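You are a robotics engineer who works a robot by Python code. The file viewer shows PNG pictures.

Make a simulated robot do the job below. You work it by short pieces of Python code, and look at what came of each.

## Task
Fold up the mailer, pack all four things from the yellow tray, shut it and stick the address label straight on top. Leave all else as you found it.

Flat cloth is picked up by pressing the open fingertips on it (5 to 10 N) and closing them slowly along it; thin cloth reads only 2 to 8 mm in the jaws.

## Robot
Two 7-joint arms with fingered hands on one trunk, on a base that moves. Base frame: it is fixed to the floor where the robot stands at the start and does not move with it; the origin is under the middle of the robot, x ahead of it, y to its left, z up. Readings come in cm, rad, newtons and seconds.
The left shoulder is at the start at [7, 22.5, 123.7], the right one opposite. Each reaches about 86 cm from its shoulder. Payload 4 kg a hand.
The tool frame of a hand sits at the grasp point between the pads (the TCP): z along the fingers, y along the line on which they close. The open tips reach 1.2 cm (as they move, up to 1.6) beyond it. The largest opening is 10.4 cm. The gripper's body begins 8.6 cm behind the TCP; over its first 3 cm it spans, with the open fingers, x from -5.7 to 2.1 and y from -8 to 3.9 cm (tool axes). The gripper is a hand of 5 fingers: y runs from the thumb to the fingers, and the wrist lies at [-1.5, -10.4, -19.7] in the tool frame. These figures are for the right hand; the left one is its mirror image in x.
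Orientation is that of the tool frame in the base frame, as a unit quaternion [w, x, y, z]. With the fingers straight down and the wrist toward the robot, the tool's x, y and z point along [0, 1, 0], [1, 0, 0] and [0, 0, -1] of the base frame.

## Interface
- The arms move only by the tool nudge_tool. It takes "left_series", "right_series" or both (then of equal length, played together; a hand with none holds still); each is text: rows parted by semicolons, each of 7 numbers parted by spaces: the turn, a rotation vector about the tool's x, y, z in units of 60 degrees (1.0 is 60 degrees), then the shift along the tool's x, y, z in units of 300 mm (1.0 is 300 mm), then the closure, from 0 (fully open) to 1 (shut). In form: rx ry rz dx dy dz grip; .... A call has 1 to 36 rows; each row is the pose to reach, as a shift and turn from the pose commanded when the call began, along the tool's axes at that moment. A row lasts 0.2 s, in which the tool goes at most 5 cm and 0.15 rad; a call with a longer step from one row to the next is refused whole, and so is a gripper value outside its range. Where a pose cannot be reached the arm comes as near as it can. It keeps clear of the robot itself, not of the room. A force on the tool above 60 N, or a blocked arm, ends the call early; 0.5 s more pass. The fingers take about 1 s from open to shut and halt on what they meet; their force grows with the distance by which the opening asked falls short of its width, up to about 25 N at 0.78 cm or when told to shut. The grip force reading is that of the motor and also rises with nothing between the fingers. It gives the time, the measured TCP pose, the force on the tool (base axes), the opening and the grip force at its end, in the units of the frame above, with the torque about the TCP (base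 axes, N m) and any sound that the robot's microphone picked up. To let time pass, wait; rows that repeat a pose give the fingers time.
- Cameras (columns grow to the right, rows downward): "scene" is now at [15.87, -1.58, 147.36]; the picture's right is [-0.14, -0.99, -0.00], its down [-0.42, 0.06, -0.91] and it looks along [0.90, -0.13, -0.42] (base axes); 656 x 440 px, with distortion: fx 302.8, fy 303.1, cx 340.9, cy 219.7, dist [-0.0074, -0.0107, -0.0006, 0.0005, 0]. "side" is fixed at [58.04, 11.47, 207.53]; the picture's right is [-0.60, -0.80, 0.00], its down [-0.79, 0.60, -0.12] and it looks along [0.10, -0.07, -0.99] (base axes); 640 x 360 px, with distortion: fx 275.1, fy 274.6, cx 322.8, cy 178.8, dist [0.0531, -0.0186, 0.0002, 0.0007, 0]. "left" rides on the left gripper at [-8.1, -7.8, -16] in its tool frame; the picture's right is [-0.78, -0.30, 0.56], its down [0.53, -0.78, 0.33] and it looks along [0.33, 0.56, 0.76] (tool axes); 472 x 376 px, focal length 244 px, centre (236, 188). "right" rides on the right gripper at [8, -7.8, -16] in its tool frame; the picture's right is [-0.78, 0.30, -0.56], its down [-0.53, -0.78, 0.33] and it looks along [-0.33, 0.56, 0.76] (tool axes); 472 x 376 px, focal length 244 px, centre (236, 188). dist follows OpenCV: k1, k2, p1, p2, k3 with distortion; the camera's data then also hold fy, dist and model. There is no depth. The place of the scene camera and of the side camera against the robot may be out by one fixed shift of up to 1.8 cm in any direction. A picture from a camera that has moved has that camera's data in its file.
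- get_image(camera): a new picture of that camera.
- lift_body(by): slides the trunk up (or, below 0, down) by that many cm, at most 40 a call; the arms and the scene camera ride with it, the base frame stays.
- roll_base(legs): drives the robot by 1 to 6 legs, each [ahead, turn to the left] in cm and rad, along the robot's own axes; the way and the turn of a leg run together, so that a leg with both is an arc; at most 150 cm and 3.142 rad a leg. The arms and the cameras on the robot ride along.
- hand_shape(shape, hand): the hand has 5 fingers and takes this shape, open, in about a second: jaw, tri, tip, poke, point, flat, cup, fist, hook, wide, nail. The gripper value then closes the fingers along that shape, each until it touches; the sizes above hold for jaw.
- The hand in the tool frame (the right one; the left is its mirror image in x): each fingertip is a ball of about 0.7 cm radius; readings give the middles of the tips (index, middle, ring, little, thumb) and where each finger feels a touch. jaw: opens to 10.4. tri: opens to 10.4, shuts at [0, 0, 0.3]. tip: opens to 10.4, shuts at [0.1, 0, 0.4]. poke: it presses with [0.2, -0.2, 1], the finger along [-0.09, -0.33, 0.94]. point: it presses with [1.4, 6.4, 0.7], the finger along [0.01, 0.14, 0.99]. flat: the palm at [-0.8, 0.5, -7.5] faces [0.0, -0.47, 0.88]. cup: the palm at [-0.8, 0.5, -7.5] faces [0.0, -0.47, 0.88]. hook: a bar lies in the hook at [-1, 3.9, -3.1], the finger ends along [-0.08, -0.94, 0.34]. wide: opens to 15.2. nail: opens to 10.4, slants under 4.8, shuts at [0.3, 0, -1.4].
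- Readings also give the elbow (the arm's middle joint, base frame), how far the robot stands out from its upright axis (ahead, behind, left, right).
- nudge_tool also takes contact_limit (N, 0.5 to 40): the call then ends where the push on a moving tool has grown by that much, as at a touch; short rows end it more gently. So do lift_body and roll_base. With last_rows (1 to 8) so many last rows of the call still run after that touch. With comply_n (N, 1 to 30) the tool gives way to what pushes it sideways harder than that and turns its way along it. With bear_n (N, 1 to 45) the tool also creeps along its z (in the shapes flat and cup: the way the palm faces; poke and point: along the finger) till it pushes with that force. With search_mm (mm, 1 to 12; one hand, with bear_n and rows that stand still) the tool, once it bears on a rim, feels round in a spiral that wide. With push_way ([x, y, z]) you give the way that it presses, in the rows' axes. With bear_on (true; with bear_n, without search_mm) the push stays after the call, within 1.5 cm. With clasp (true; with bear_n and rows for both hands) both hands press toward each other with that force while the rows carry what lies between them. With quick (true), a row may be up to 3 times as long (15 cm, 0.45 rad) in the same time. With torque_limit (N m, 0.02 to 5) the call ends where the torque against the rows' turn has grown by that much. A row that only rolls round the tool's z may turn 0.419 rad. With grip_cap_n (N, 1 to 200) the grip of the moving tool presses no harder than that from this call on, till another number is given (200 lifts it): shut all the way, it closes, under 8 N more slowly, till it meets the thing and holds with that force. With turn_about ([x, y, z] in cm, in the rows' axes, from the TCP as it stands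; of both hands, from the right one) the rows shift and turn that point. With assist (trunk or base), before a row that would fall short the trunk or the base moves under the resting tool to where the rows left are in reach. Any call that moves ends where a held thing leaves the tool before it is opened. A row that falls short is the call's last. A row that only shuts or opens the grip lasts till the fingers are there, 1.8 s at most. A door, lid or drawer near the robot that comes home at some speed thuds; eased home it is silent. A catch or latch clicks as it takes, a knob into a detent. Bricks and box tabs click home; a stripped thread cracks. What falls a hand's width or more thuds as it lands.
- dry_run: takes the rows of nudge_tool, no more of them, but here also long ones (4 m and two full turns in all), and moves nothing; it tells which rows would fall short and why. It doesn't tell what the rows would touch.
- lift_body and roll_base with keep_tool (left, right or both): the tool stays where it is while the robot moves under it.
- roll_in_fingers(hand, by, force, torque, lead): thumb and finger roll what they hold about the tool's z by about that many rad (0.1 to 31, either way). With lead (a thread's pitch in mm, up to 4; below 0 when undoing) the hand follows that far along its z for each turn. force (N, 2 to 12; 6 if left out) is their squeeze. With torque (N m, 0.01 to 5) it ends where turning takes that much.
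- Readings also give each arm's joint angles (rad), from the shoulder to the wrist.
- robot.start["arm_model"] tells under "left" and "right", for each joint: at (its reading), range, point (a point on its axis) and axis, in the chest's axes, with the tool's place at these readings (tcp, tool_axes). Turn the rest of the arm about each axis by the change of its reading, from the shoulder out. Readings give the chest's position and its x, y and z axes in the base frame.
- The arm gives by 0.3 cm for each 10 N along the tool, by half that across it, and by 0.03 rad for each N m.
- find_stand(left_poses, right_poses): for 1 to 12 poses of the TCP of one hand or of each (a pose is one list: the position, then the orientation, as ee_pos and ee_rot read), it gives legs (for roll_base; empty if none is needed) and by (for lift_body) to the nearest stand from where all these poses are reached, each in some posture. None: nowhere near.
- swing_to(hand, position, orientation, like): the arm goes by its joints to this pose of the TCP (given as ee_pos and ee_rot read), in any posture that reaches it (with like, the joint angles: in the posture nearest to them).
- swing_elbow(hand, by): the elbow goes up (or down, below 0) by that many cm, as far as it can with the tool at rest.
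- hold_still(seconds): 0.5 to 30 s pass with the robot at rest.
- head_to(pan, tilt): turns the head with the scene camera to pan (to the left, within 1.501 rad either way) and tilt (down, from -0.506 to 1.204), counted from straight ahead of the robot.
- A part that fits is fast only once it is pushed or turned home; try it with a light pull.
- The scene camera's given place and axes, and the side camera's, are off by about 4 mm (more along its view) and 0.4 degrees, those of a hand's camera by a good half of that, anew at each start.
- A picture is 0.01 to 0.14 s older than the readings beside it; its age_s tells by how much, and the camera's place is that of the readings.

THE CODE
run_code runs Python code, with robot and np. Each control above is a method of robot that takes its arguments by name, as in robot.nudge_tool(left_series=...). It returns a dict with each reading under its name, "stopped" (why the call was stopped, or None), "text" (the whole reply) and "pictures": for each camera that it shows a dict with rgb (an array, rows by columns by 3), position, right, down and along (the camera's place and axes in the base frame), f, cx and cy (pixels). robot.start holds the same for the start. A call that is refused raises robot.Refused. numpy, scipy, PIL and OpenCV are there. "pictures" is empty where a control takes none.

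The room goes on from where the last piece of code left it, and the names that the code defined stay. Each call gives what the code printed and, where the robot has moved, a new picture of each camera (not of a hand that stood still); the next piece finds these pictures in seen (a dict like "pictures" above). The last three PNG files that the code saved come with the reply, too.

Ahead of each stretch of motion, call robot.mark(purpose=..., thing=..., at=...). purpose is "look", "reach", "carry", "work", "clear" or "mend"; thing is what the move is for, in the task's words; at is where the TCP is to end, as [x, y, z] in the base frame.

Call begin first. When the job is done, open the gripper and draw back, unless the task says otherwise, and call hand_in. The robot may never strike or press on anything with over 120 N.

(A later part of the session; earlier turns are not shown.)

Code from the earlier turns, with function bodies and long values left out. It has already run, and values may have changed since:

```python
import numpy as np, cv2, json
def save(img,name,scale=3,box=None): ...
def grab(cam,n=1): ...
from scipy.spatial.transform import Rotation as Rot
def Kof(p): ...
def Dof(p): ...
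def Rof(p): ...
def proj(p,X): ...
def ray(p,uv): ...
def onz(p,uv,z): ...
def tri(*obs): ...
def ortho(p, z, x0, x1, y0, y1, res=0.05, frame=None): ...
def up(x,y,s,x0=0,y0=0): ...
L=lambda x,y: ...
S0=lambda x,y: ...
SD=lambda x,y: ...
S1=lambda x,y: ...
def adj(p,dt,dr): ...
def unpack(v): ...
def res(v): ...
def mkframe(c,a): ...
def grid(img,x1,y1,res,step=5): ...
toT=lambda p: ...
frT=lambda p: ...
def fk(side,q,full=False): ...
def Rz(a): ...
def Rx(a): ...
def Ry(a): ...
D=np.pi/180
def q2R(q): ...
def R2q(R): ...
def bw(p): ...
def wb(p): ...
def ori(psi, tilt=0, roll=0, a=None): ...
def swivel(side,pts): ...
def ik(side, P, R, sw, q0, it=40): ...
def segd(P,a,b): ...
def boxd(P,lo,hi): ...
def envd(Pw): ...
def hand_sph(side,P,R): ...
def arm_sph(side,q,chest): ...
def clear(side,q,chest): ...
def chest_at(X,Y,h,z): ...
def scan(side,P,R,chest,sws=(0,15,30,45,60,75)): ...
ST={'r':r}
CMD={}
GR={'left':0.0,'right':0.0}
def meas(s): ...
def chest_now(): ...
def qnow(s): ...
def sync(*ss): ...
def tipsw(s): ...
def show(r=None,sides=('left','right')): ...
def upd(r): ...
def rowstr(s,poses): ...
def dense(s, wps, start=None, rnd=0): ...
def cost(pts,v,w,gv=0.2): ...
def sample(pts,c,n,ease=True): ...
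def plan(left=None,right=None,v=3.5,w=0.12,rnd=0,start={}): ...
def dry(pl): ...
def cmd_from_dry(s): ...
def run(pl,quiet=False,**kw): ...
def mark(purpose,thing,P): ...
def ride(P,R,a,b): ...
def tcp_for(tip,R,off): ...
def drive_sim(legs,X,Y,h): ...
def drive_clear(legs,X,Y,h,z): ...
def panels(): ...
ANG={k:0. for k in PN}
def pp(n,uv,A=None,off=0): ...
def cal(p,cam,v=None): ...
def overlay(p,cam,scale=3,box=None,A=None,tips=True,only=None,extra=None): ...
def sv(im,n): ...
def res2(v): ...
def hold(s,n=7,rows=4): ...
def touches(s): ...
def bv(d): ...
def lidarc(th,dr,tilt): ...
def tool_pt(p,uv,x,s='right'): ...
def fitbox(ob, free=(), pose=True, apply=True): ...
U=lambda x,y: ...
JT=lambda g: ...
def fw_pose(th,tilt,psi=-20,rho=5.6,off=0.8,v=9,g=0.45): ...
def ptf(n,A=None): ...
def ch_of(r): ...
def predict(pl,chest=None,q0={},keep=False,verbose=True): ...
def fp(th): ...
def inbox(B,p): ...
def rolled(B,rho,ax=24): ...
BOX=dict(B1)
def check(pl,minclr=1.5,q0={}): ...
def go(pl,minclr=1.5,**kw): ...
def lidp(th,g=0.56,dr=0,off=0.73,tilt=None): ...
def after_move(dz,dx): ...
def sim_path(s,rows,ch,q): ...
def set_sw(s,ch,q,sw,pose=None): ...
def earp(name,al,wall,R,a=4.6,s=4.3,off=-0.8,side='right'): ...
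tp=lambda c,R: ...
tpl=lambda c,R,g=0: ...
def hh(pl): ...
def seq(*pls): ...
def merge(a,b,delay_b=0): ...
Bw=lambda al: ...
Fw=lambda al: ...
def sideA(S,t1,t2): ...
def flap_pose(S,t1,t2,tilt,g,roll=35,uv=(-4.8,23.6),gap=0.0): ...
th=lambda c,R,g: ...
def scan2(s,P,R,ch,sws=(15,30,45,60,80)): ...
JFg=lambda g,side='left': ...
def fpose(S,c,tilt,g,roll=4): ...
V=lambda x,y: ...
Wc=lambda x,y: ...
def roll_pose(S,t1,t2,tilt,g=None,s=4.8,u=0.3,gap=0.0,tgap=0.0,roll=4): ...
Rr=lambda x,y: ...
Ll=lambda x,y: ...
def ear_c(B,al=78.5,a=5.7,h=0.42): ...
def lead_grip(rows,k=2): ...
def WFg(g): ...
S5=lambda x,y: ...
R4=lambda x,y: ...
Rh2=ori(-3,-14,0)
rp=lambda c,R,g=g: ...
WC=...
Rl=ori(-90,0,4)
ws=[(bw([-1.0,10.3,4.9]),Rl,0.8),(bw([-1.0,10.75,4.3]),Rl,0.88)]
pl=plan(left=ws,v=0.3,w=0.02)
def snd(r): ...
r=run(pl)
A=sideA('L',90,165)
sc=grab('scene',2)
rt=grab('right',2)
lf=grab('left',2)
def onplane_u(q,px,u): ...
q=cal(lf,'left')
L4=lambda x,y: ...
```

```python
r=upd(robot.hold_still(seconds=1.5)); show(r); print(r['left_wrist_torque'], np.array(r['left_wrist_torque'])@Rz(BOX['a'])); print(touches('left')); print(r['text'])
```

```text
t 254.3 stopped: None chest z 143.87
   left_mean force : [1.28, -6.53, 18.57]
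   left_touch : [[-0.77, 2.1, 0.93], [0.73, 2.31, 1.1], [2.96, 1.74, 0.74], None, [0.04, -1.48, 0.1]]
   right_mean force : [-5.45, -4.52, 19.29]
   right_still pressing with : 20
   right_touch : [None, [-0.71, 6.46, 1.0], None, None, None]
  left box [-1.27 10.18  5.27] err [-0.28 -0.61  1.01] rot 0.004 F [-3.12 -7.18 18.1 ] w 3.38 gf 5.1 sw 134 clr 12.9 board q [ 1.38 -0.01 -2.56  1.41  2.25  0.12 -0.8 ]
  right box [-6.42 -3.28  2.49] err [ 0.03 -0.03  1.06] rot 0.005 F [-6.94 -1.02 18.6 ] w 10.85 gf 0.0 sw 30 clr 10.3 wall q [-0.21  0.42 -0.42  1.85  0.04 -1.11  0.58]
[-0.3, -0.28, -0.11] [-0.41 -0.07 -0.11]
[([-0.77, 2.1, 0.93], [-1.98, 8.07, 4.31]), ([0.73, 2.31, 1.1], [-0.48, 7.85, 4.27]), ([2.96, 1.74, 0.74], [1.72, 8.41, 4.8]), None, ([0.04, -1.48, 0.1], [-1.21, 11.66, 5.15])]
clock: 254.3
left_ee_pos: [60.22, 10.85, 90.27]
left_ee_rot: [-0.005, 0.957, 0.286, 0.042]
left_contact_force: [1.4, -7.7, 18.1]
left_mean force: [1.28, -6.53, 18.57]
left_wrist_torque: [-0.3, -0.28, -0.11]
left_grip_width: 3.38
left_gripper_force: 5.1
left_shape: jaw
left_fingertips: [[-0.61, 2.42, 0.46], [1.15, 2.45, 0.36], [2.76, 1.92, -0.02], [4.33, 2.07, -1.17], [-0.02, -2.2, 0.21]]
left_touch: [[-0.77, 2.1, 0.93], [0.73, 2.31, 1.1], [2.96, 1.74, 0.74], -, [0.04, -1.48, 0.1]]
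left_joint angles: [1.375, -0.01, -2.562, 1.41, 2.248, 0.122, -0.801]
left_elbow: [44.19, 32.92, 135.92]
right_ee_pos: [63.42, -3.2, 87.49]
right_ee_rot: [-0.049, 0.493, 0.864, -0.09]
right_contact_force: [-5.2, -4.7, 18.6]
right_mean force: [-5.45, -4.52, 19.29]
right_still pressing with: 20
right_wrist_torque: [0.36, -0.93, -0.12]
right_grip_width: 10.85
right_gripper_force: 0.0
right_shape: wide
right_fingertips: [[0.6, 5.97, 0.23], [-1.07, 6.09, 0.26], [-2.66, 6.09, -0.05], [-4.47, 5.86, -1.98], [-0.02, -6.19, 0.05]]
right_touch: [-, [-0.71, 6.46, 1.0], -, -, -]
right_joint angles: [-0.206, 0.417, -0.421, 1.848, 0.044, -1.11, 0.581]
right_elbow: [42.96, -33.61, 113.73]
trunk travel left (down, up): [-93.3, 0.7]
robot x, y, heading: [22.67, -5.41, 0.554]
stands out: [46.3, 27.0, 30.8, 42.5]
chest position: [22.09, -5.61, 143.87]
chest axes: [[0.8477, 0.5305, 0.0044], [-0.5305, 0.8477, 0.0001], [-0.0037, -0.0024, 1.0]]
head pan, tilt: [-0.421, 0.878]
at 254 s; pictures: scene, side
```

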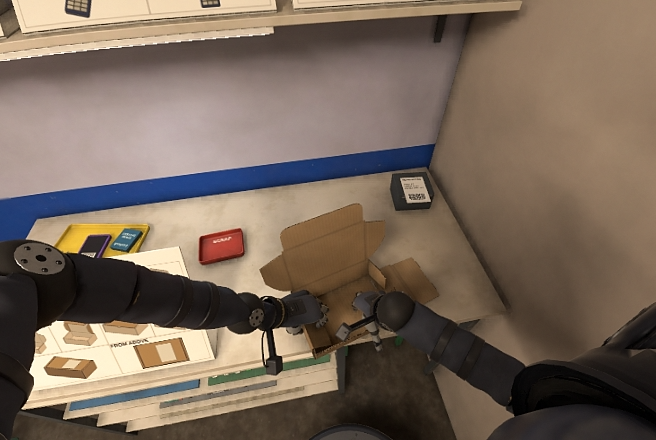

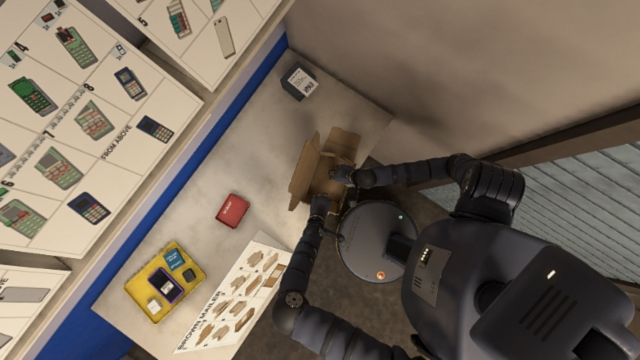

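```python
ch=chest_now(); q=qnow('left'); P,R=meas('left')
for sw in range(134,30,-8):
    q,e=ik('left',ch[1].T@(P-ch[0]),ch[1].T@R,sw*D,q); el=ch[0]+ch[1]@fk('left',q,True)[2][3]
    print(sw,np.round(q,2),round(e,3),el,clear('left',q,ch))
ANG.update(oL=90,sL=28,iL=113)
ob=[(rt,'right','B',(14.25,-11.0),up(750,258,2)),(rt,'right','base',(7.35,-11.3),up(640,312,2)),
    (sc,'scene','iR',(6.8,-25.7),S5(860,338)),(sc,'scene','iR',(-6.8,-25.7),S5(997,528)),(sc,'scene','dL',(26,16.45),S5(95,401)),(sc,'scene','dR',(26,-16.45),S5(728,154)),
    (sc,'scene','F',(-14.2,11.3),S5(378,838)),(sc,'scene','oL',(-7.5,18.45),S5(359,806)),(rt,'right','F',(-14.2,1.15),up(345,462,2))]
fitbox(ob,free=('B','F','lid'),apply=False)
```

```text
134 [ 1.38 -0.01 -2.57  1.42  2.27  0.13 -0.82] 0.0 [ 44.07  32.94 136.13] (np.float64(13.03760970803376), 'board')
126 [ 1.33  0.06 -2.46  1.42  2.96  0.08 -1.62] 0.0 [ 42.58  34.58 134.59] (np.float64(13.041804343809122), 'board')
118 [ 1.27  0.12 -2.34  1.42  3.87  0.11 -2.63] 0.0 [ 40.98  35.91 132.89] (np.float64(13.038867074254451), 'board')
110 [ 1.2   0.18 -2.23  1.42  4.18  0.18 -3.05] 0.0 [ 39.27  36.9  131.05] (np.float64(13.040410459737323), 'board')
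102 [ 1.13  0.23 -2.1   1.42  4.27  0.26 -3.25] 0.0 [ 37.5   37.54 129.12] (np.float64(13.037438684853463), 'board')
94 [ 1.04  0.27 -1.97  1.42  4.29  0.35 -3.38] 0.0 [ 35.71  37.8  127.13] (np.float64(13.03929251017933), 'board')
86 [ 0.96  0.3  -1.84  1.42  4.28  0.43 -3.48] 0.0 [ 33.92  37.69 125.11] (np.float64(13.039632430194654), 'board')
78 [ 0.87  0.32 -1.7   1.42  4.25  0.52 -3.57] 0.0 [ 32.18  37.2  123.12] (np.float64(13.039652395051618), 'board')
70 [ 0.77  0.32 -1.57  1.42  4.22  0.6  -3.65] 0.0 [ 30.51  36.35 121.18] (np.float64(13.039598813419001), 'board')
62 [ 0.68  0.32 -1.43  1.42  4.18  0.68 -3.73] 0.0 [ 28.95  35.16 119.34] (np.float64(13.03953119504855), 'board')
54 [ 0.59  0.3  -1.29  1.42  4.13  0.76 -3.8 ] 0.0 [ 27.53  33.64 117.63] (np.float64(13.039462446485825), 'board')
46 [ 0.5   0.27 -1.16  1.42  4.08  0.84 -3.88] 0.0 [ 26.27  31.82 116.08] (np.float64(13.03938933014648), 'board')
38 [ 0.42  0.23 -1.03  1.42  4.02  0.91 -3.95] 0.0 [ 25.2   29.75 114.73] (np.float64(13.039303219719024), 'board')
centre [66.8   3.68] T [ 64.41 -18.1 ] ang T 12.97 shift [0.21 0.56] {'B': np.float64(84.7), 'F': np.float64(75.2), 'lid': np.float64(-4.4)} res [[-2.4, -0.1], [-1.6, -0.1], [-0.5, 0.9], [-1.2, 1.4], [-1.4, -0.9], [0.5, 1.8], [-2.6, -1.3], [-2.1, -1.8], [4.4, 1.9]]
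at 254 s; pictures: none, as the robot has not moved
```

```python
Pm,Rm=meas('left')
wl=(Pm+bv([0.1,-0.05,0.25]),Rm,0.64)
mark('work','mailer left inner wall',wl[0])
r=run({'left':plan(left=[wl],v=0.5)['left']+[wl]}); print(touches('left')); print(wb(tipsw('left')))
ANG.update(B=81,F=79,lid=0,eBR=79)
def ear_c(B,al=79,a=3.6,h=0.42):
    A=dict(ANG); A['B']=B; A['eBR']=al
    s=np.interp(a,[0,4.7,7],[14,13.7,12.4])
    return pp('eBR',(s+h,-(11.3+a)),A)[0]
for B in (81,86,90,93): print(B,ear_c(B))
Rz1=ori(-27,3,3)
CMD['right']=(cmd_from_dry('right')[0],Rh2); P0=CMD['right'][0]
w=(tcp_for(ear_c(81)+[0.25,0,1.8],Rz1,WFg(0.16)),Rz1,0.16)
ws=[(P0+bv([-0.2,0,4]),Rh2,GR['right']),(tcp_for([2.0,-6.5,9.3],ori(-12,-6,1),WFg(0.22)),ori(-12,-6,1),0.22),w]
pl=plan(right=ws,v=2.2,rnd=1.0); pl['right']+=[w]; hh(pl)
for a in pl['right']: print(wb(a[0]+a[1]@WFg(a[2])),wb(a[0]+a[1]@np.array([0,-WFg(a[2])[1]-0.3,WFg(a[2])[2]-0.3])))
mark('reach','mailer front and back walls',w[0])
r=go(pl); print(wb(tipsw('right')))
sc=grab('scene',3); rt=grab('right',2); lf=grab('left',2)
sv(overlay(sc,'scene',5,(240,190,460,380)),'a.png'); sv(overlay(rt,'right',4,(0,60,320,360)),'b.png'); save(lf['rgb'],'c.png',4,(150,30,400,300))
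```

```text
t 255.6 stopped: None chest z 143.57
   left_touch : [[-0.7, 2.25, 0.8], [0.79, 2.53, 1.12], None, None, None]
   right_still pressing with : 20
   right_touch : [None, [-0.8, 6.38, 1.07], None, None, None]
   left joints allow a turn about the tool's z of : [1.745, 0.0]
  left box [-1.05  9.95  5.63] err [ 0.13 -0.19  0.11] rot 0.022 F [-0.06 -1.16  0.7 ] w 3.57 gf 0.1 sw 135 clr 13.3 board q [ 1.41 -0.03 -2.57  1.44  2.4   0.12 -0.92]
  right box [-6.38 -3.26  2.56] err [ 0.07 -0.01  1.13] rot 0.002 F [-6.27 -1.1  19.3 ] w 10.77 gf 0.2 sw 31 clr 10.4 wall q [-0.21  0.42 -0.42  1.86  0.04 -1.11  0.58]
[([-0.7, 2.25, 0.8], [-1.7, 7.7, 4.77]), ([0.79, 2.53, 1.12], [-0.19, 7.42, 4.56]), None, None, None]
[[-1.71  7.35  5.15]
 [ 0.03  7.34  5.29]
 [ 1.72  7.85  5.73]
 [ 3.2   7.74  7.12]
 [-1.03 12.29  5.42]]
81 [  4.97 -11.99   7.36]
86 [  4.35 -11.99   7.12]
90 [  3.87 -11.99   6.89]
93 [  3.52 -11.99   6.7 ]
 hand-hand (6.3, 0, (np.int64(9), np.int64(5)))
[-0.77 -3.8   0.65] [-12.63  -2.94   3.92]
[-0.85 -3.8   2.28] [-12.71  -2.94   5.55]
[-0.61 -4.07  4.27] [-12.59  -3.02   7.41]
[ 0.47 -5.01  6.29] [-11.97  -3.23   8.9 ]
[ 1.53 -6.03  8.34] [-11.3   -3.42  10.33]
[ 2.76 -7.67  9.26] [-10.26  -3.9   10.53]
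[ 3.89 -9.54  9.21] [-9.07 -4.51  9.75]
[  4.78 -11.14   9.17] [-8.   -5.03  9.08]
[  5.22 -11.99   9.16] [-7.41 -5.3   8.72]
[  5.22 -11.99   9.16] [-7.41 -5.3   8.72]
 pred right 10 rows clr (9.7, 'wall', 3) jm (0.46, 4, 4) ikerr 0.001 sw 23
 dry: every row is in reach
t 258.1 stopped: None chest z 143.67
   left_touch : [None, [0.65, 2.3, 1.12], None, None, [0.05, -1.65, 0.16]]
   right joints allow a turn about the tool's z of : [0.873, -5.061]
  left box [-0.94  9.95  5.6 ] err [ 0.24 -0.19  0.08] rot 0.022 F [0.19 0.11 1.6 ] w 3.56 gf 0.0 sw 135 clr 13.1 board q [ 1.41 -0.03 -2.57  1.44  2.4   0.12 -0.92]
  right box [-0.72 -8.64  8.59] err [ 0.15 -0.05  0.19] rot 0.001 F [0.06 0.08 0.3 ] w 12.75 gf 0.1 sw 22 clr 11.2 wall q [-0.27  0.31 -0.24  1.97 -0.26 -1.11  0.89]
[[  5.91 -11.26   9.39]
 [  5.07 -12.9    9.28]
 [  4.35 -14.38   9.58]
 [  3.1  -15.43  11.32]
 [ -7.03  -5.42   8.76]]
at 258 s; pictures: scene, right, left, side, a.png, b.png, c.png
```

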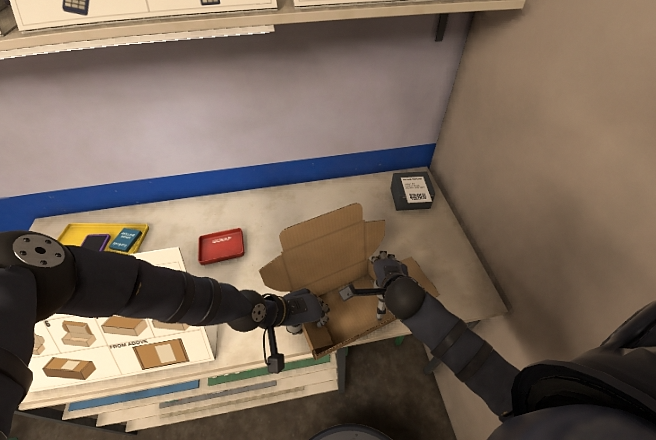

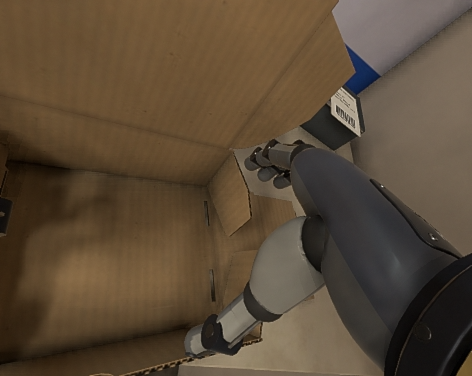

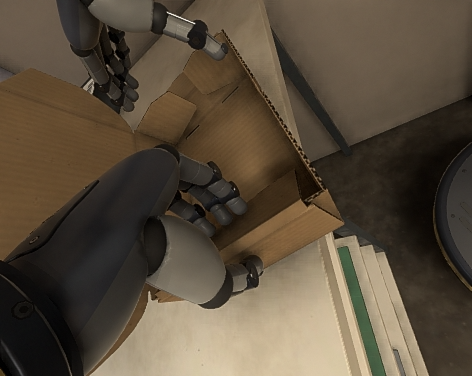

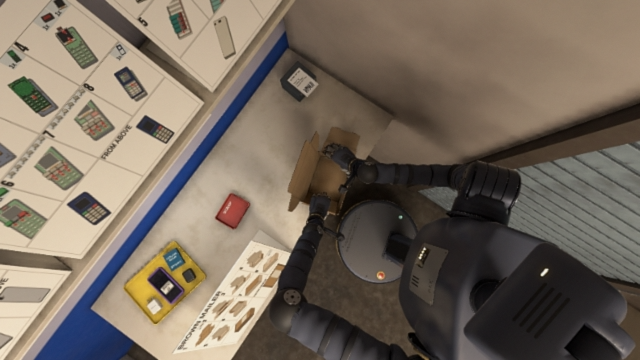

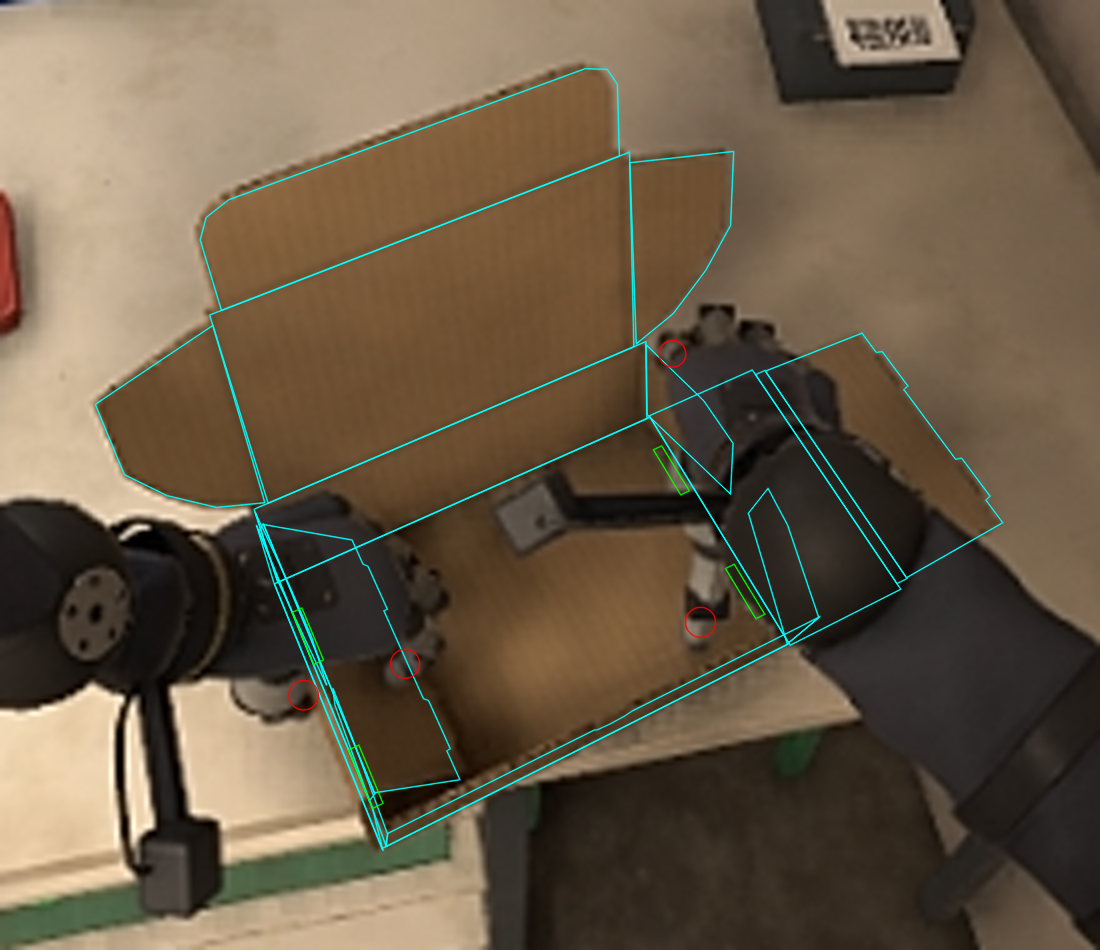

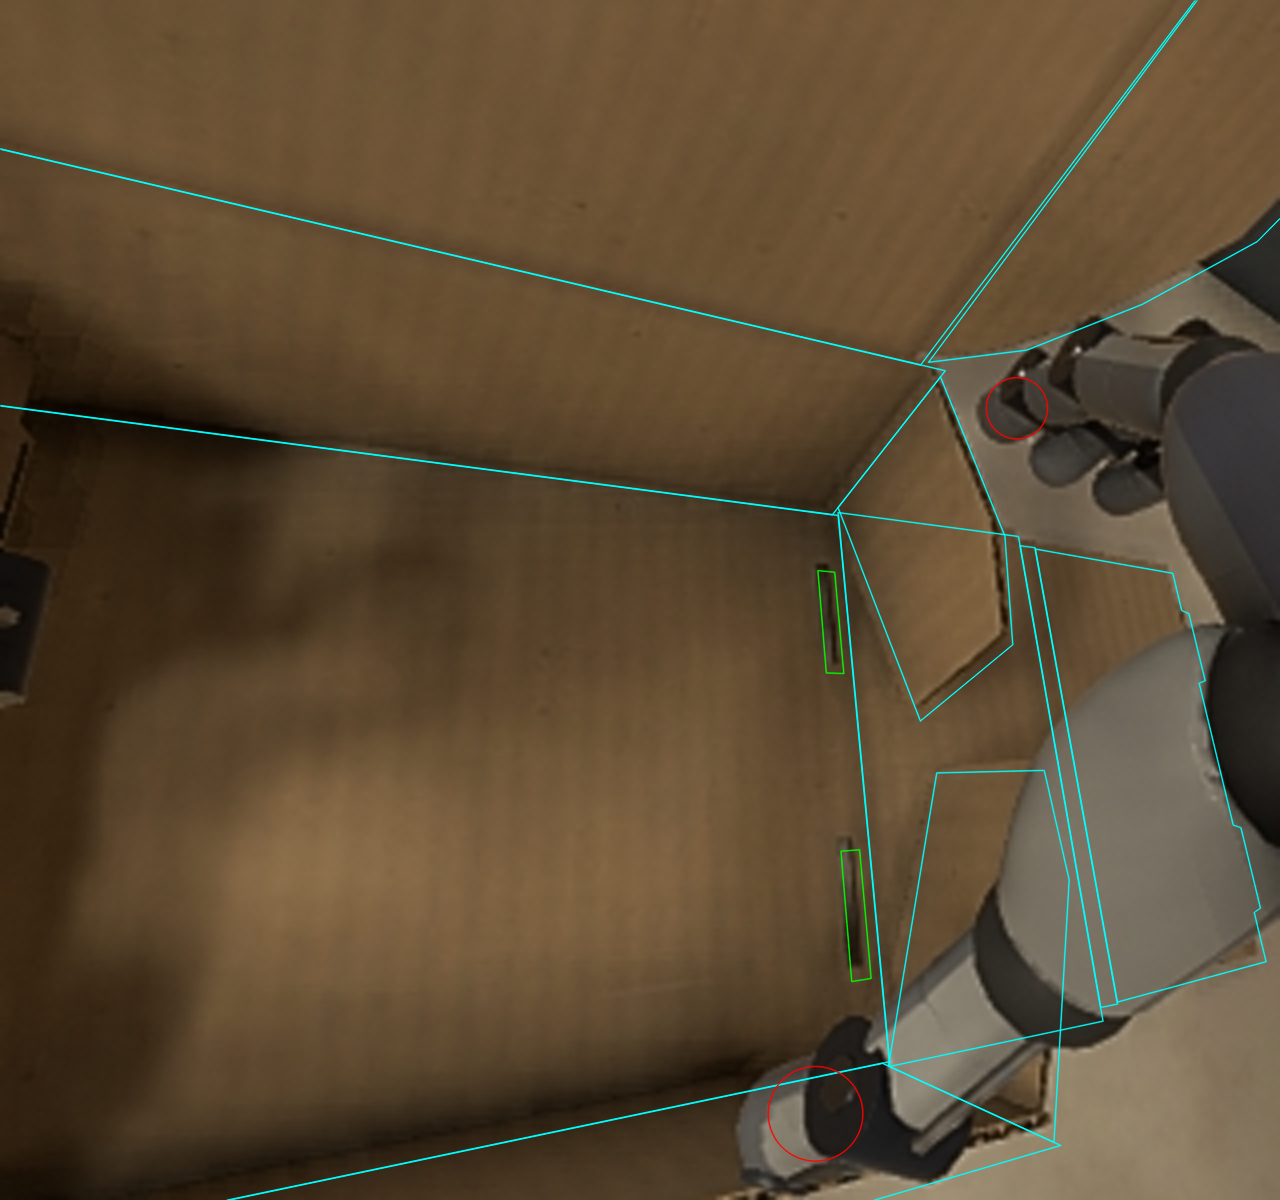

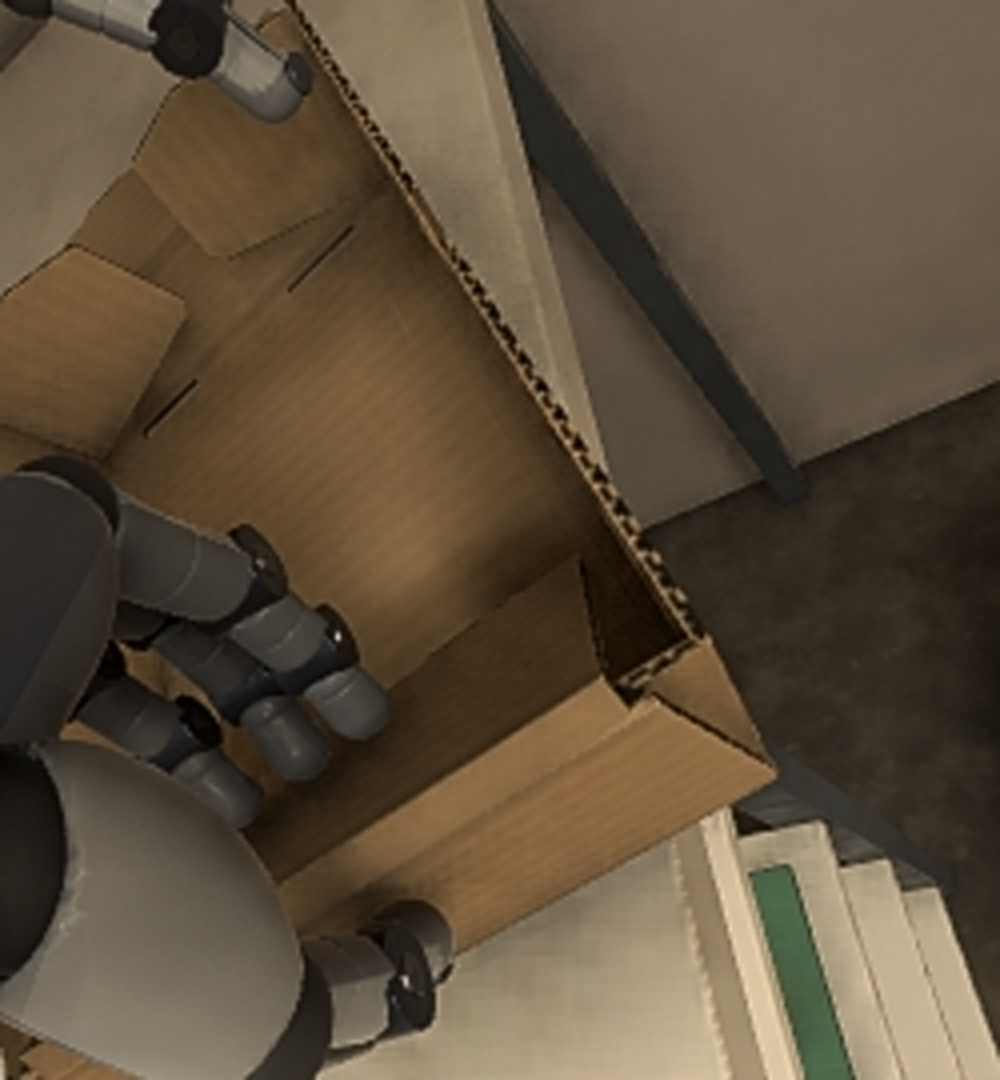

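```python
BOX['c']=bw([0.18,0.03,0])
def WFg(g): return np.array([-0.24,np.interp(g,[0,0.16,0.295,0.4],[8.25,7.03,6.04,5.25]),np.interp(g,[0,0.16,0.24,0.31],[-1.45,-0.41,0.03,0.3])])
def WTg(g): return np.array([0.04,np.interp(g,[0,0.16,0.295,0.4],[-8.45,-7.2,-6.15,-5.3]),np.interp(g,[0,0.16,0.295,0.4],[-1.45,-0.65,0.05,0.25])])
g=0.13; dc=np.array([0.0,0.05,-0.2])
ws=[(tcp_for(ear_c(B,a=4.1)+dc+[0,0,dz],ori(-25,t,2),WFg(g)),ori(-25,t,2),g) for B,t,dz in [(81,-1,0.9),(81,-2,0),(86,-3,0),(91,-3,0)]]
for w in ws: print(wb(w[0]+w[1]@WFg(g)),wb(w[0]+w[1]@WTg(g)))
mark('work','mailer front and back walls',ws[-1][0])
r=go(plan(right=ws,v=0.5,w=0.03),contact_limit=10); print(touches('right')); print(wb(tipsw('right')))
if not r['stopped']:
    r=hold('right',7,rows=4); print(touches('right')); print(wb(tipsw('right')))
A=dict(ANG); A['B']=91
sc=grab('scene',2); rt=grab('right',2); lf=grab('left',2)
sv(overlay(sc,'scene',5,(240,190,460,380),A=A),'a.png'); sv(overlay(rt,'right',4,(0,60,320,376),A=A),'b.png'); save(lf['rgb'],'c.png',4,(80,0,380,280))
```

```text
[  4.48 -12.03   8.1 ] [-8.71 -5.58  8.57]
[  4.48 -12.03   7.2 ] [-8.7  -5.58  7.92]
[  3.86 -12.03   6.92] [-9.32 -5.59  7.9 ]
[  3.26 -12.03   6.59] [-9.92 -5.59  7.56]
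 pred right 9 rows clr (10.2, 'wall', 8) jm (0.55, 4, 0) ikerr 0.000 sw 26
 dry: every row is in reach
t 260.4 stopped: None chest z 143.88
   left_touch : [None, [0.73, 2.27, 1.16], None, None, [-0.16, -1.62, 0.17]]
   right_touch : [[0.26, 7.97, -0.2], [-0.66, 7.17, -0.02], None, None, None]
   right joints allow a turn about the tool's z of : [1.047, -4.363]
  left box [-1.15  9.91  5.57] err [ 0.21 -0.19  0.05] rot 0.022 F [-0.36  0.    1.  ] w 3.64 gf 0.0 sw 135 clr 13.1 board q [ 1.4  -0.03 -2.57  1.43  2.4   0.12 -0.92]
  right box [-3.11 -8.71  6.64] err [0.12 0.01 0.27] rot 0.012 F [-1.25 -0.25  3.2 ] w 13.23 gf 0.0 sw 26 clr 10.1 wall q [-0.28  0.35 -0.24  1.95 -0.15 -1.13  0.85]
[([0.26, 7.97, -0.2], [4.23, -11.84, 6.52]), ([-0.66, 7.17, -0.02], [3.12, -12.32, 6.34]), None, None, None]
[[  3.78 -11.29   7.06]
 [  3.08 -12.78   6.85]
 [  2.49 -14.33   7.01]
 [  1.12 -15.49   8.8 ]
 [ -9.75  -5.62   7.55]]
t 261.7 stopped: None chest z 143.79
   left_mean force : [0.61, 0.37, 1.06]
   left_touch : [None, [0.54, 2.32, 1.11], None, None, [-0.01, -1.6, 0.17]]
   right_mean force : [-1.57, -1.01, 5.81]
   right_still pressing with : 7
   right_touch : [[0.21, 7.88, -0.22], [-0.7, 7.11, -0.12], None, None, None]
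   right joints allow a turn about the tool's z of : [1.047, -4.363]
  left box [-1.18  9.92  5.58] err [ 0.18 -0.18  0.06] rot 0.022 F [ 1.69 -0.17  1.3 ] w 3.77 gf 0.0 sw 135 clr 13.2 board q [ 1.4  -0.03 -2.57  1.43  2.4   0.12 -0.92]
  right box [-3.08 -8.82  6.62] err [ 0.12 -0.08  0.42] rot 0.000 F [-2.94 -0.08  6.4 ] w 13.29 gf 0.0 sw 26 clr 10.0 wall q [-0.28  0.35 -0.24  1.94 -0.17 -1.11  0.86]
[([0.21, 7.88, -0.22], [4.14, -11.98, 6.6]), ([-0.7, 7.11, -0.12], [3.06, -12.47, 6.49]), None, None, None]
[[  3.77 -11.38   7.12]
 [  3.09 -12.91   6.9 ]
 [  2.5  -14.45   7.07]
 [  1.11 -15.6    8.86]
 [ -9.73  -5.71   7.46]]
at 262 s; pictures: scene, right, side, a.png, b.png, c.png
```

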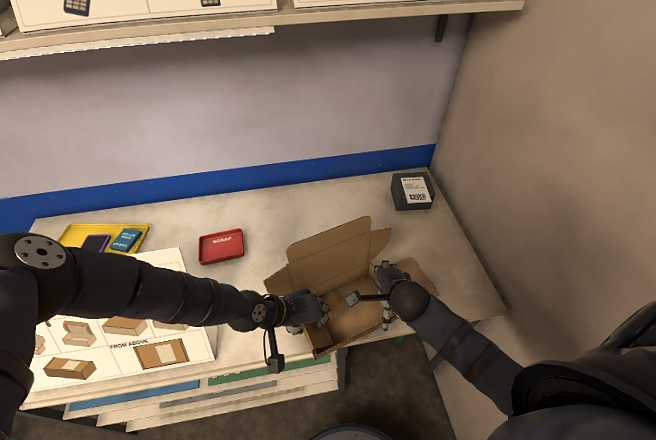

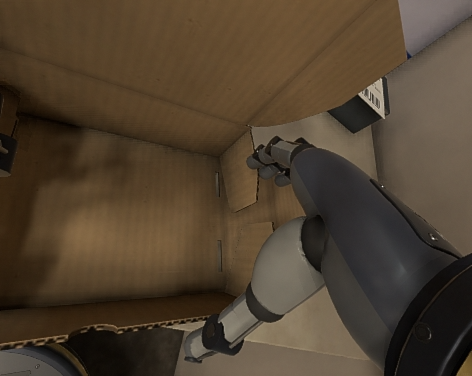

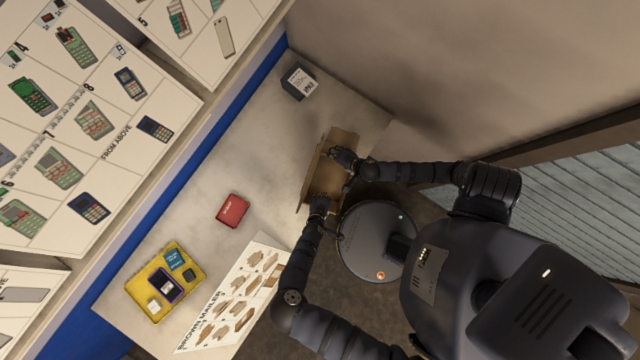

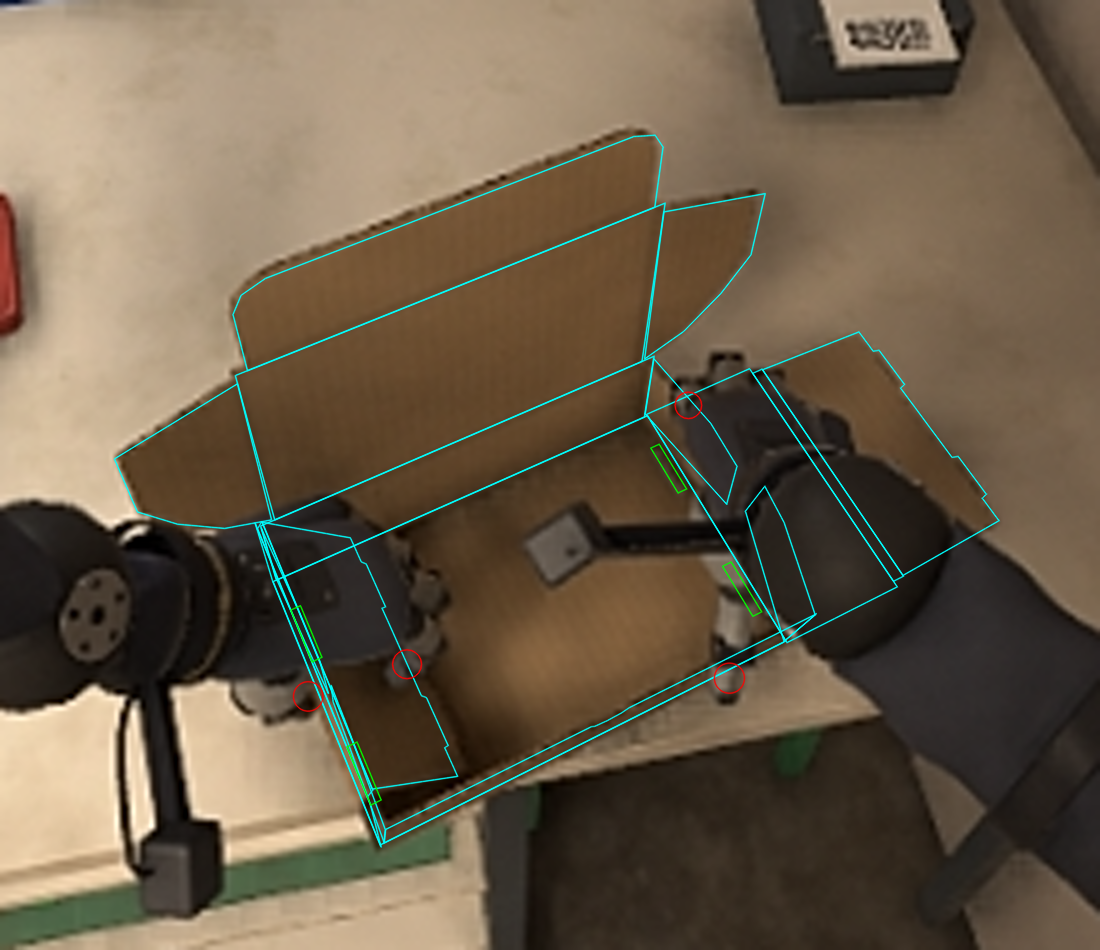

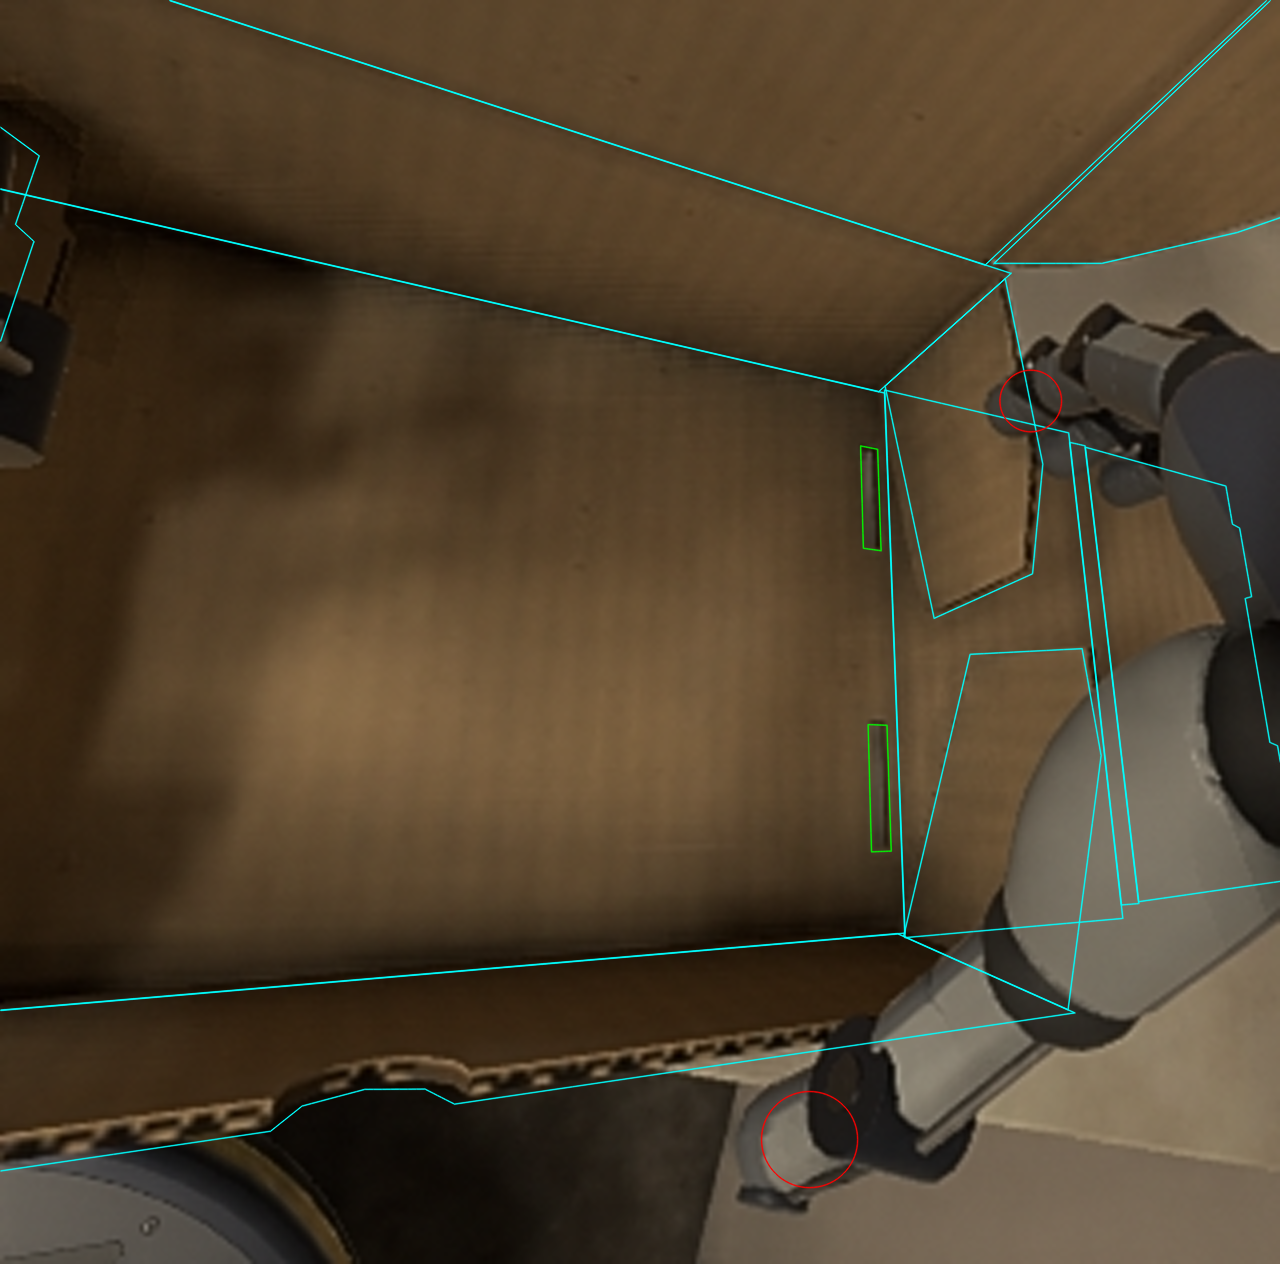

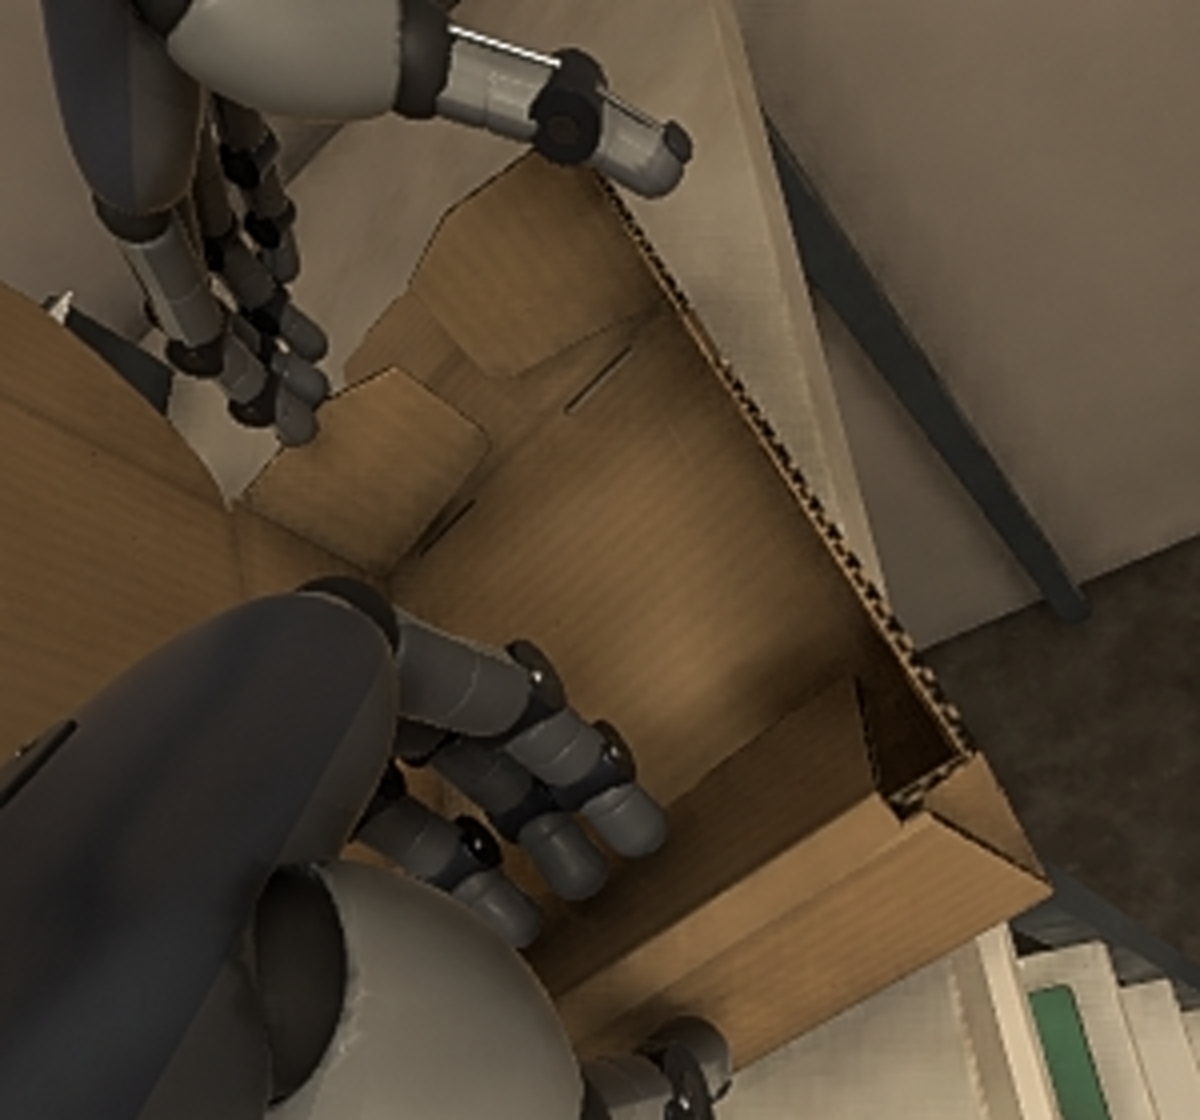

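```python
P0=CMD['right'][0]; R0_=ori(-25,-3,2); CMD['right']=(P0,R0_); f0=P0+R0_@WFg(0.13)
ws=[(f0-ori(-25,t,2)@WFg(g),ori(-25,t,2),g) for t,g in [(1,0.13),(3.5,0.16)]]
for w in ws: print(wb(w[0]+w[1]@WFg(w[2])),wb(w[0]+w[1]@WTg(w[2])))
r=go(plan(right=ws,v=0.3,w=0.025)); print(touches('right')); print(wb(tipsw('right')))
A=dict(ANG); A['B']=90; A['F']=88
rt=grab('right',2); lf=grab('left',2)
sv(overlay(rt,'right',4,(0,60,320,376),A=A),'b.png'); save(lf['rgb'],'c.png',4,(80,0,380,280))
```

```text
[  3.28 -12.05   6.41] [-9.92 -5.59  6.36]
[  3.28 -12.05   6.41] [-9.49 -5.8   5.79]
 pred right 6 rows clr (9.7, 'wall', 5) jm (0.58, 4, 0) ikerr 0.001 sw 24
 dry: every row is in reach
t 263.4 stopped: None chest z 143.79
   left_touch : [[-0.73, 2.22, 0.87], [0.67, 2.31, 1.18], None, None, [-0.12, -1.64, 0.22]]
   right_touch : [[0.45, 7.61, 0.03], None, None, None, [0.37, -5.09, -0.17]]
   right joints allow a turn about the tool's z of : [0.873, -1.222]
  left box [-1.18 10.04  5.48] err [ 0.17 -0.06 -0.04] rot 0.022 F [ 0.33 -0.22  0.3 ] w 3.57 gf 0.0 sw 135 clr 13.1 board q [ 1.4  -0.03 -2.57  1.43  2.4   0.12 -0.92]
  right box [-2.91 -8.7   6.07] err [0.03 0.17 0.49] rot 0.008 F [-1.39  0.45  4.7 ] w 12.81 gf 8.1 sw 24 clr 9.7 wall q [-0.33  0.32 -0.25  1.92 -0.31 -0.99  0.92]
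[([0.45, 7.61, 0.03], [4.17, -11.47, 6.57]), None, None, None, ([0.37, -5.09, -0.17], [-7.38, -6.23, 5.91])]
[[  3.68 -11.1    7.05]
 [  2.81 -12.57   6.76]
 [  2.09 -14.09   6.85]
 [  0.93 -15.34   8.89]
 [ -8.02  -6.28   5.71]]
at 263 s; pictures: scene, right, side, b.png, c.png
```

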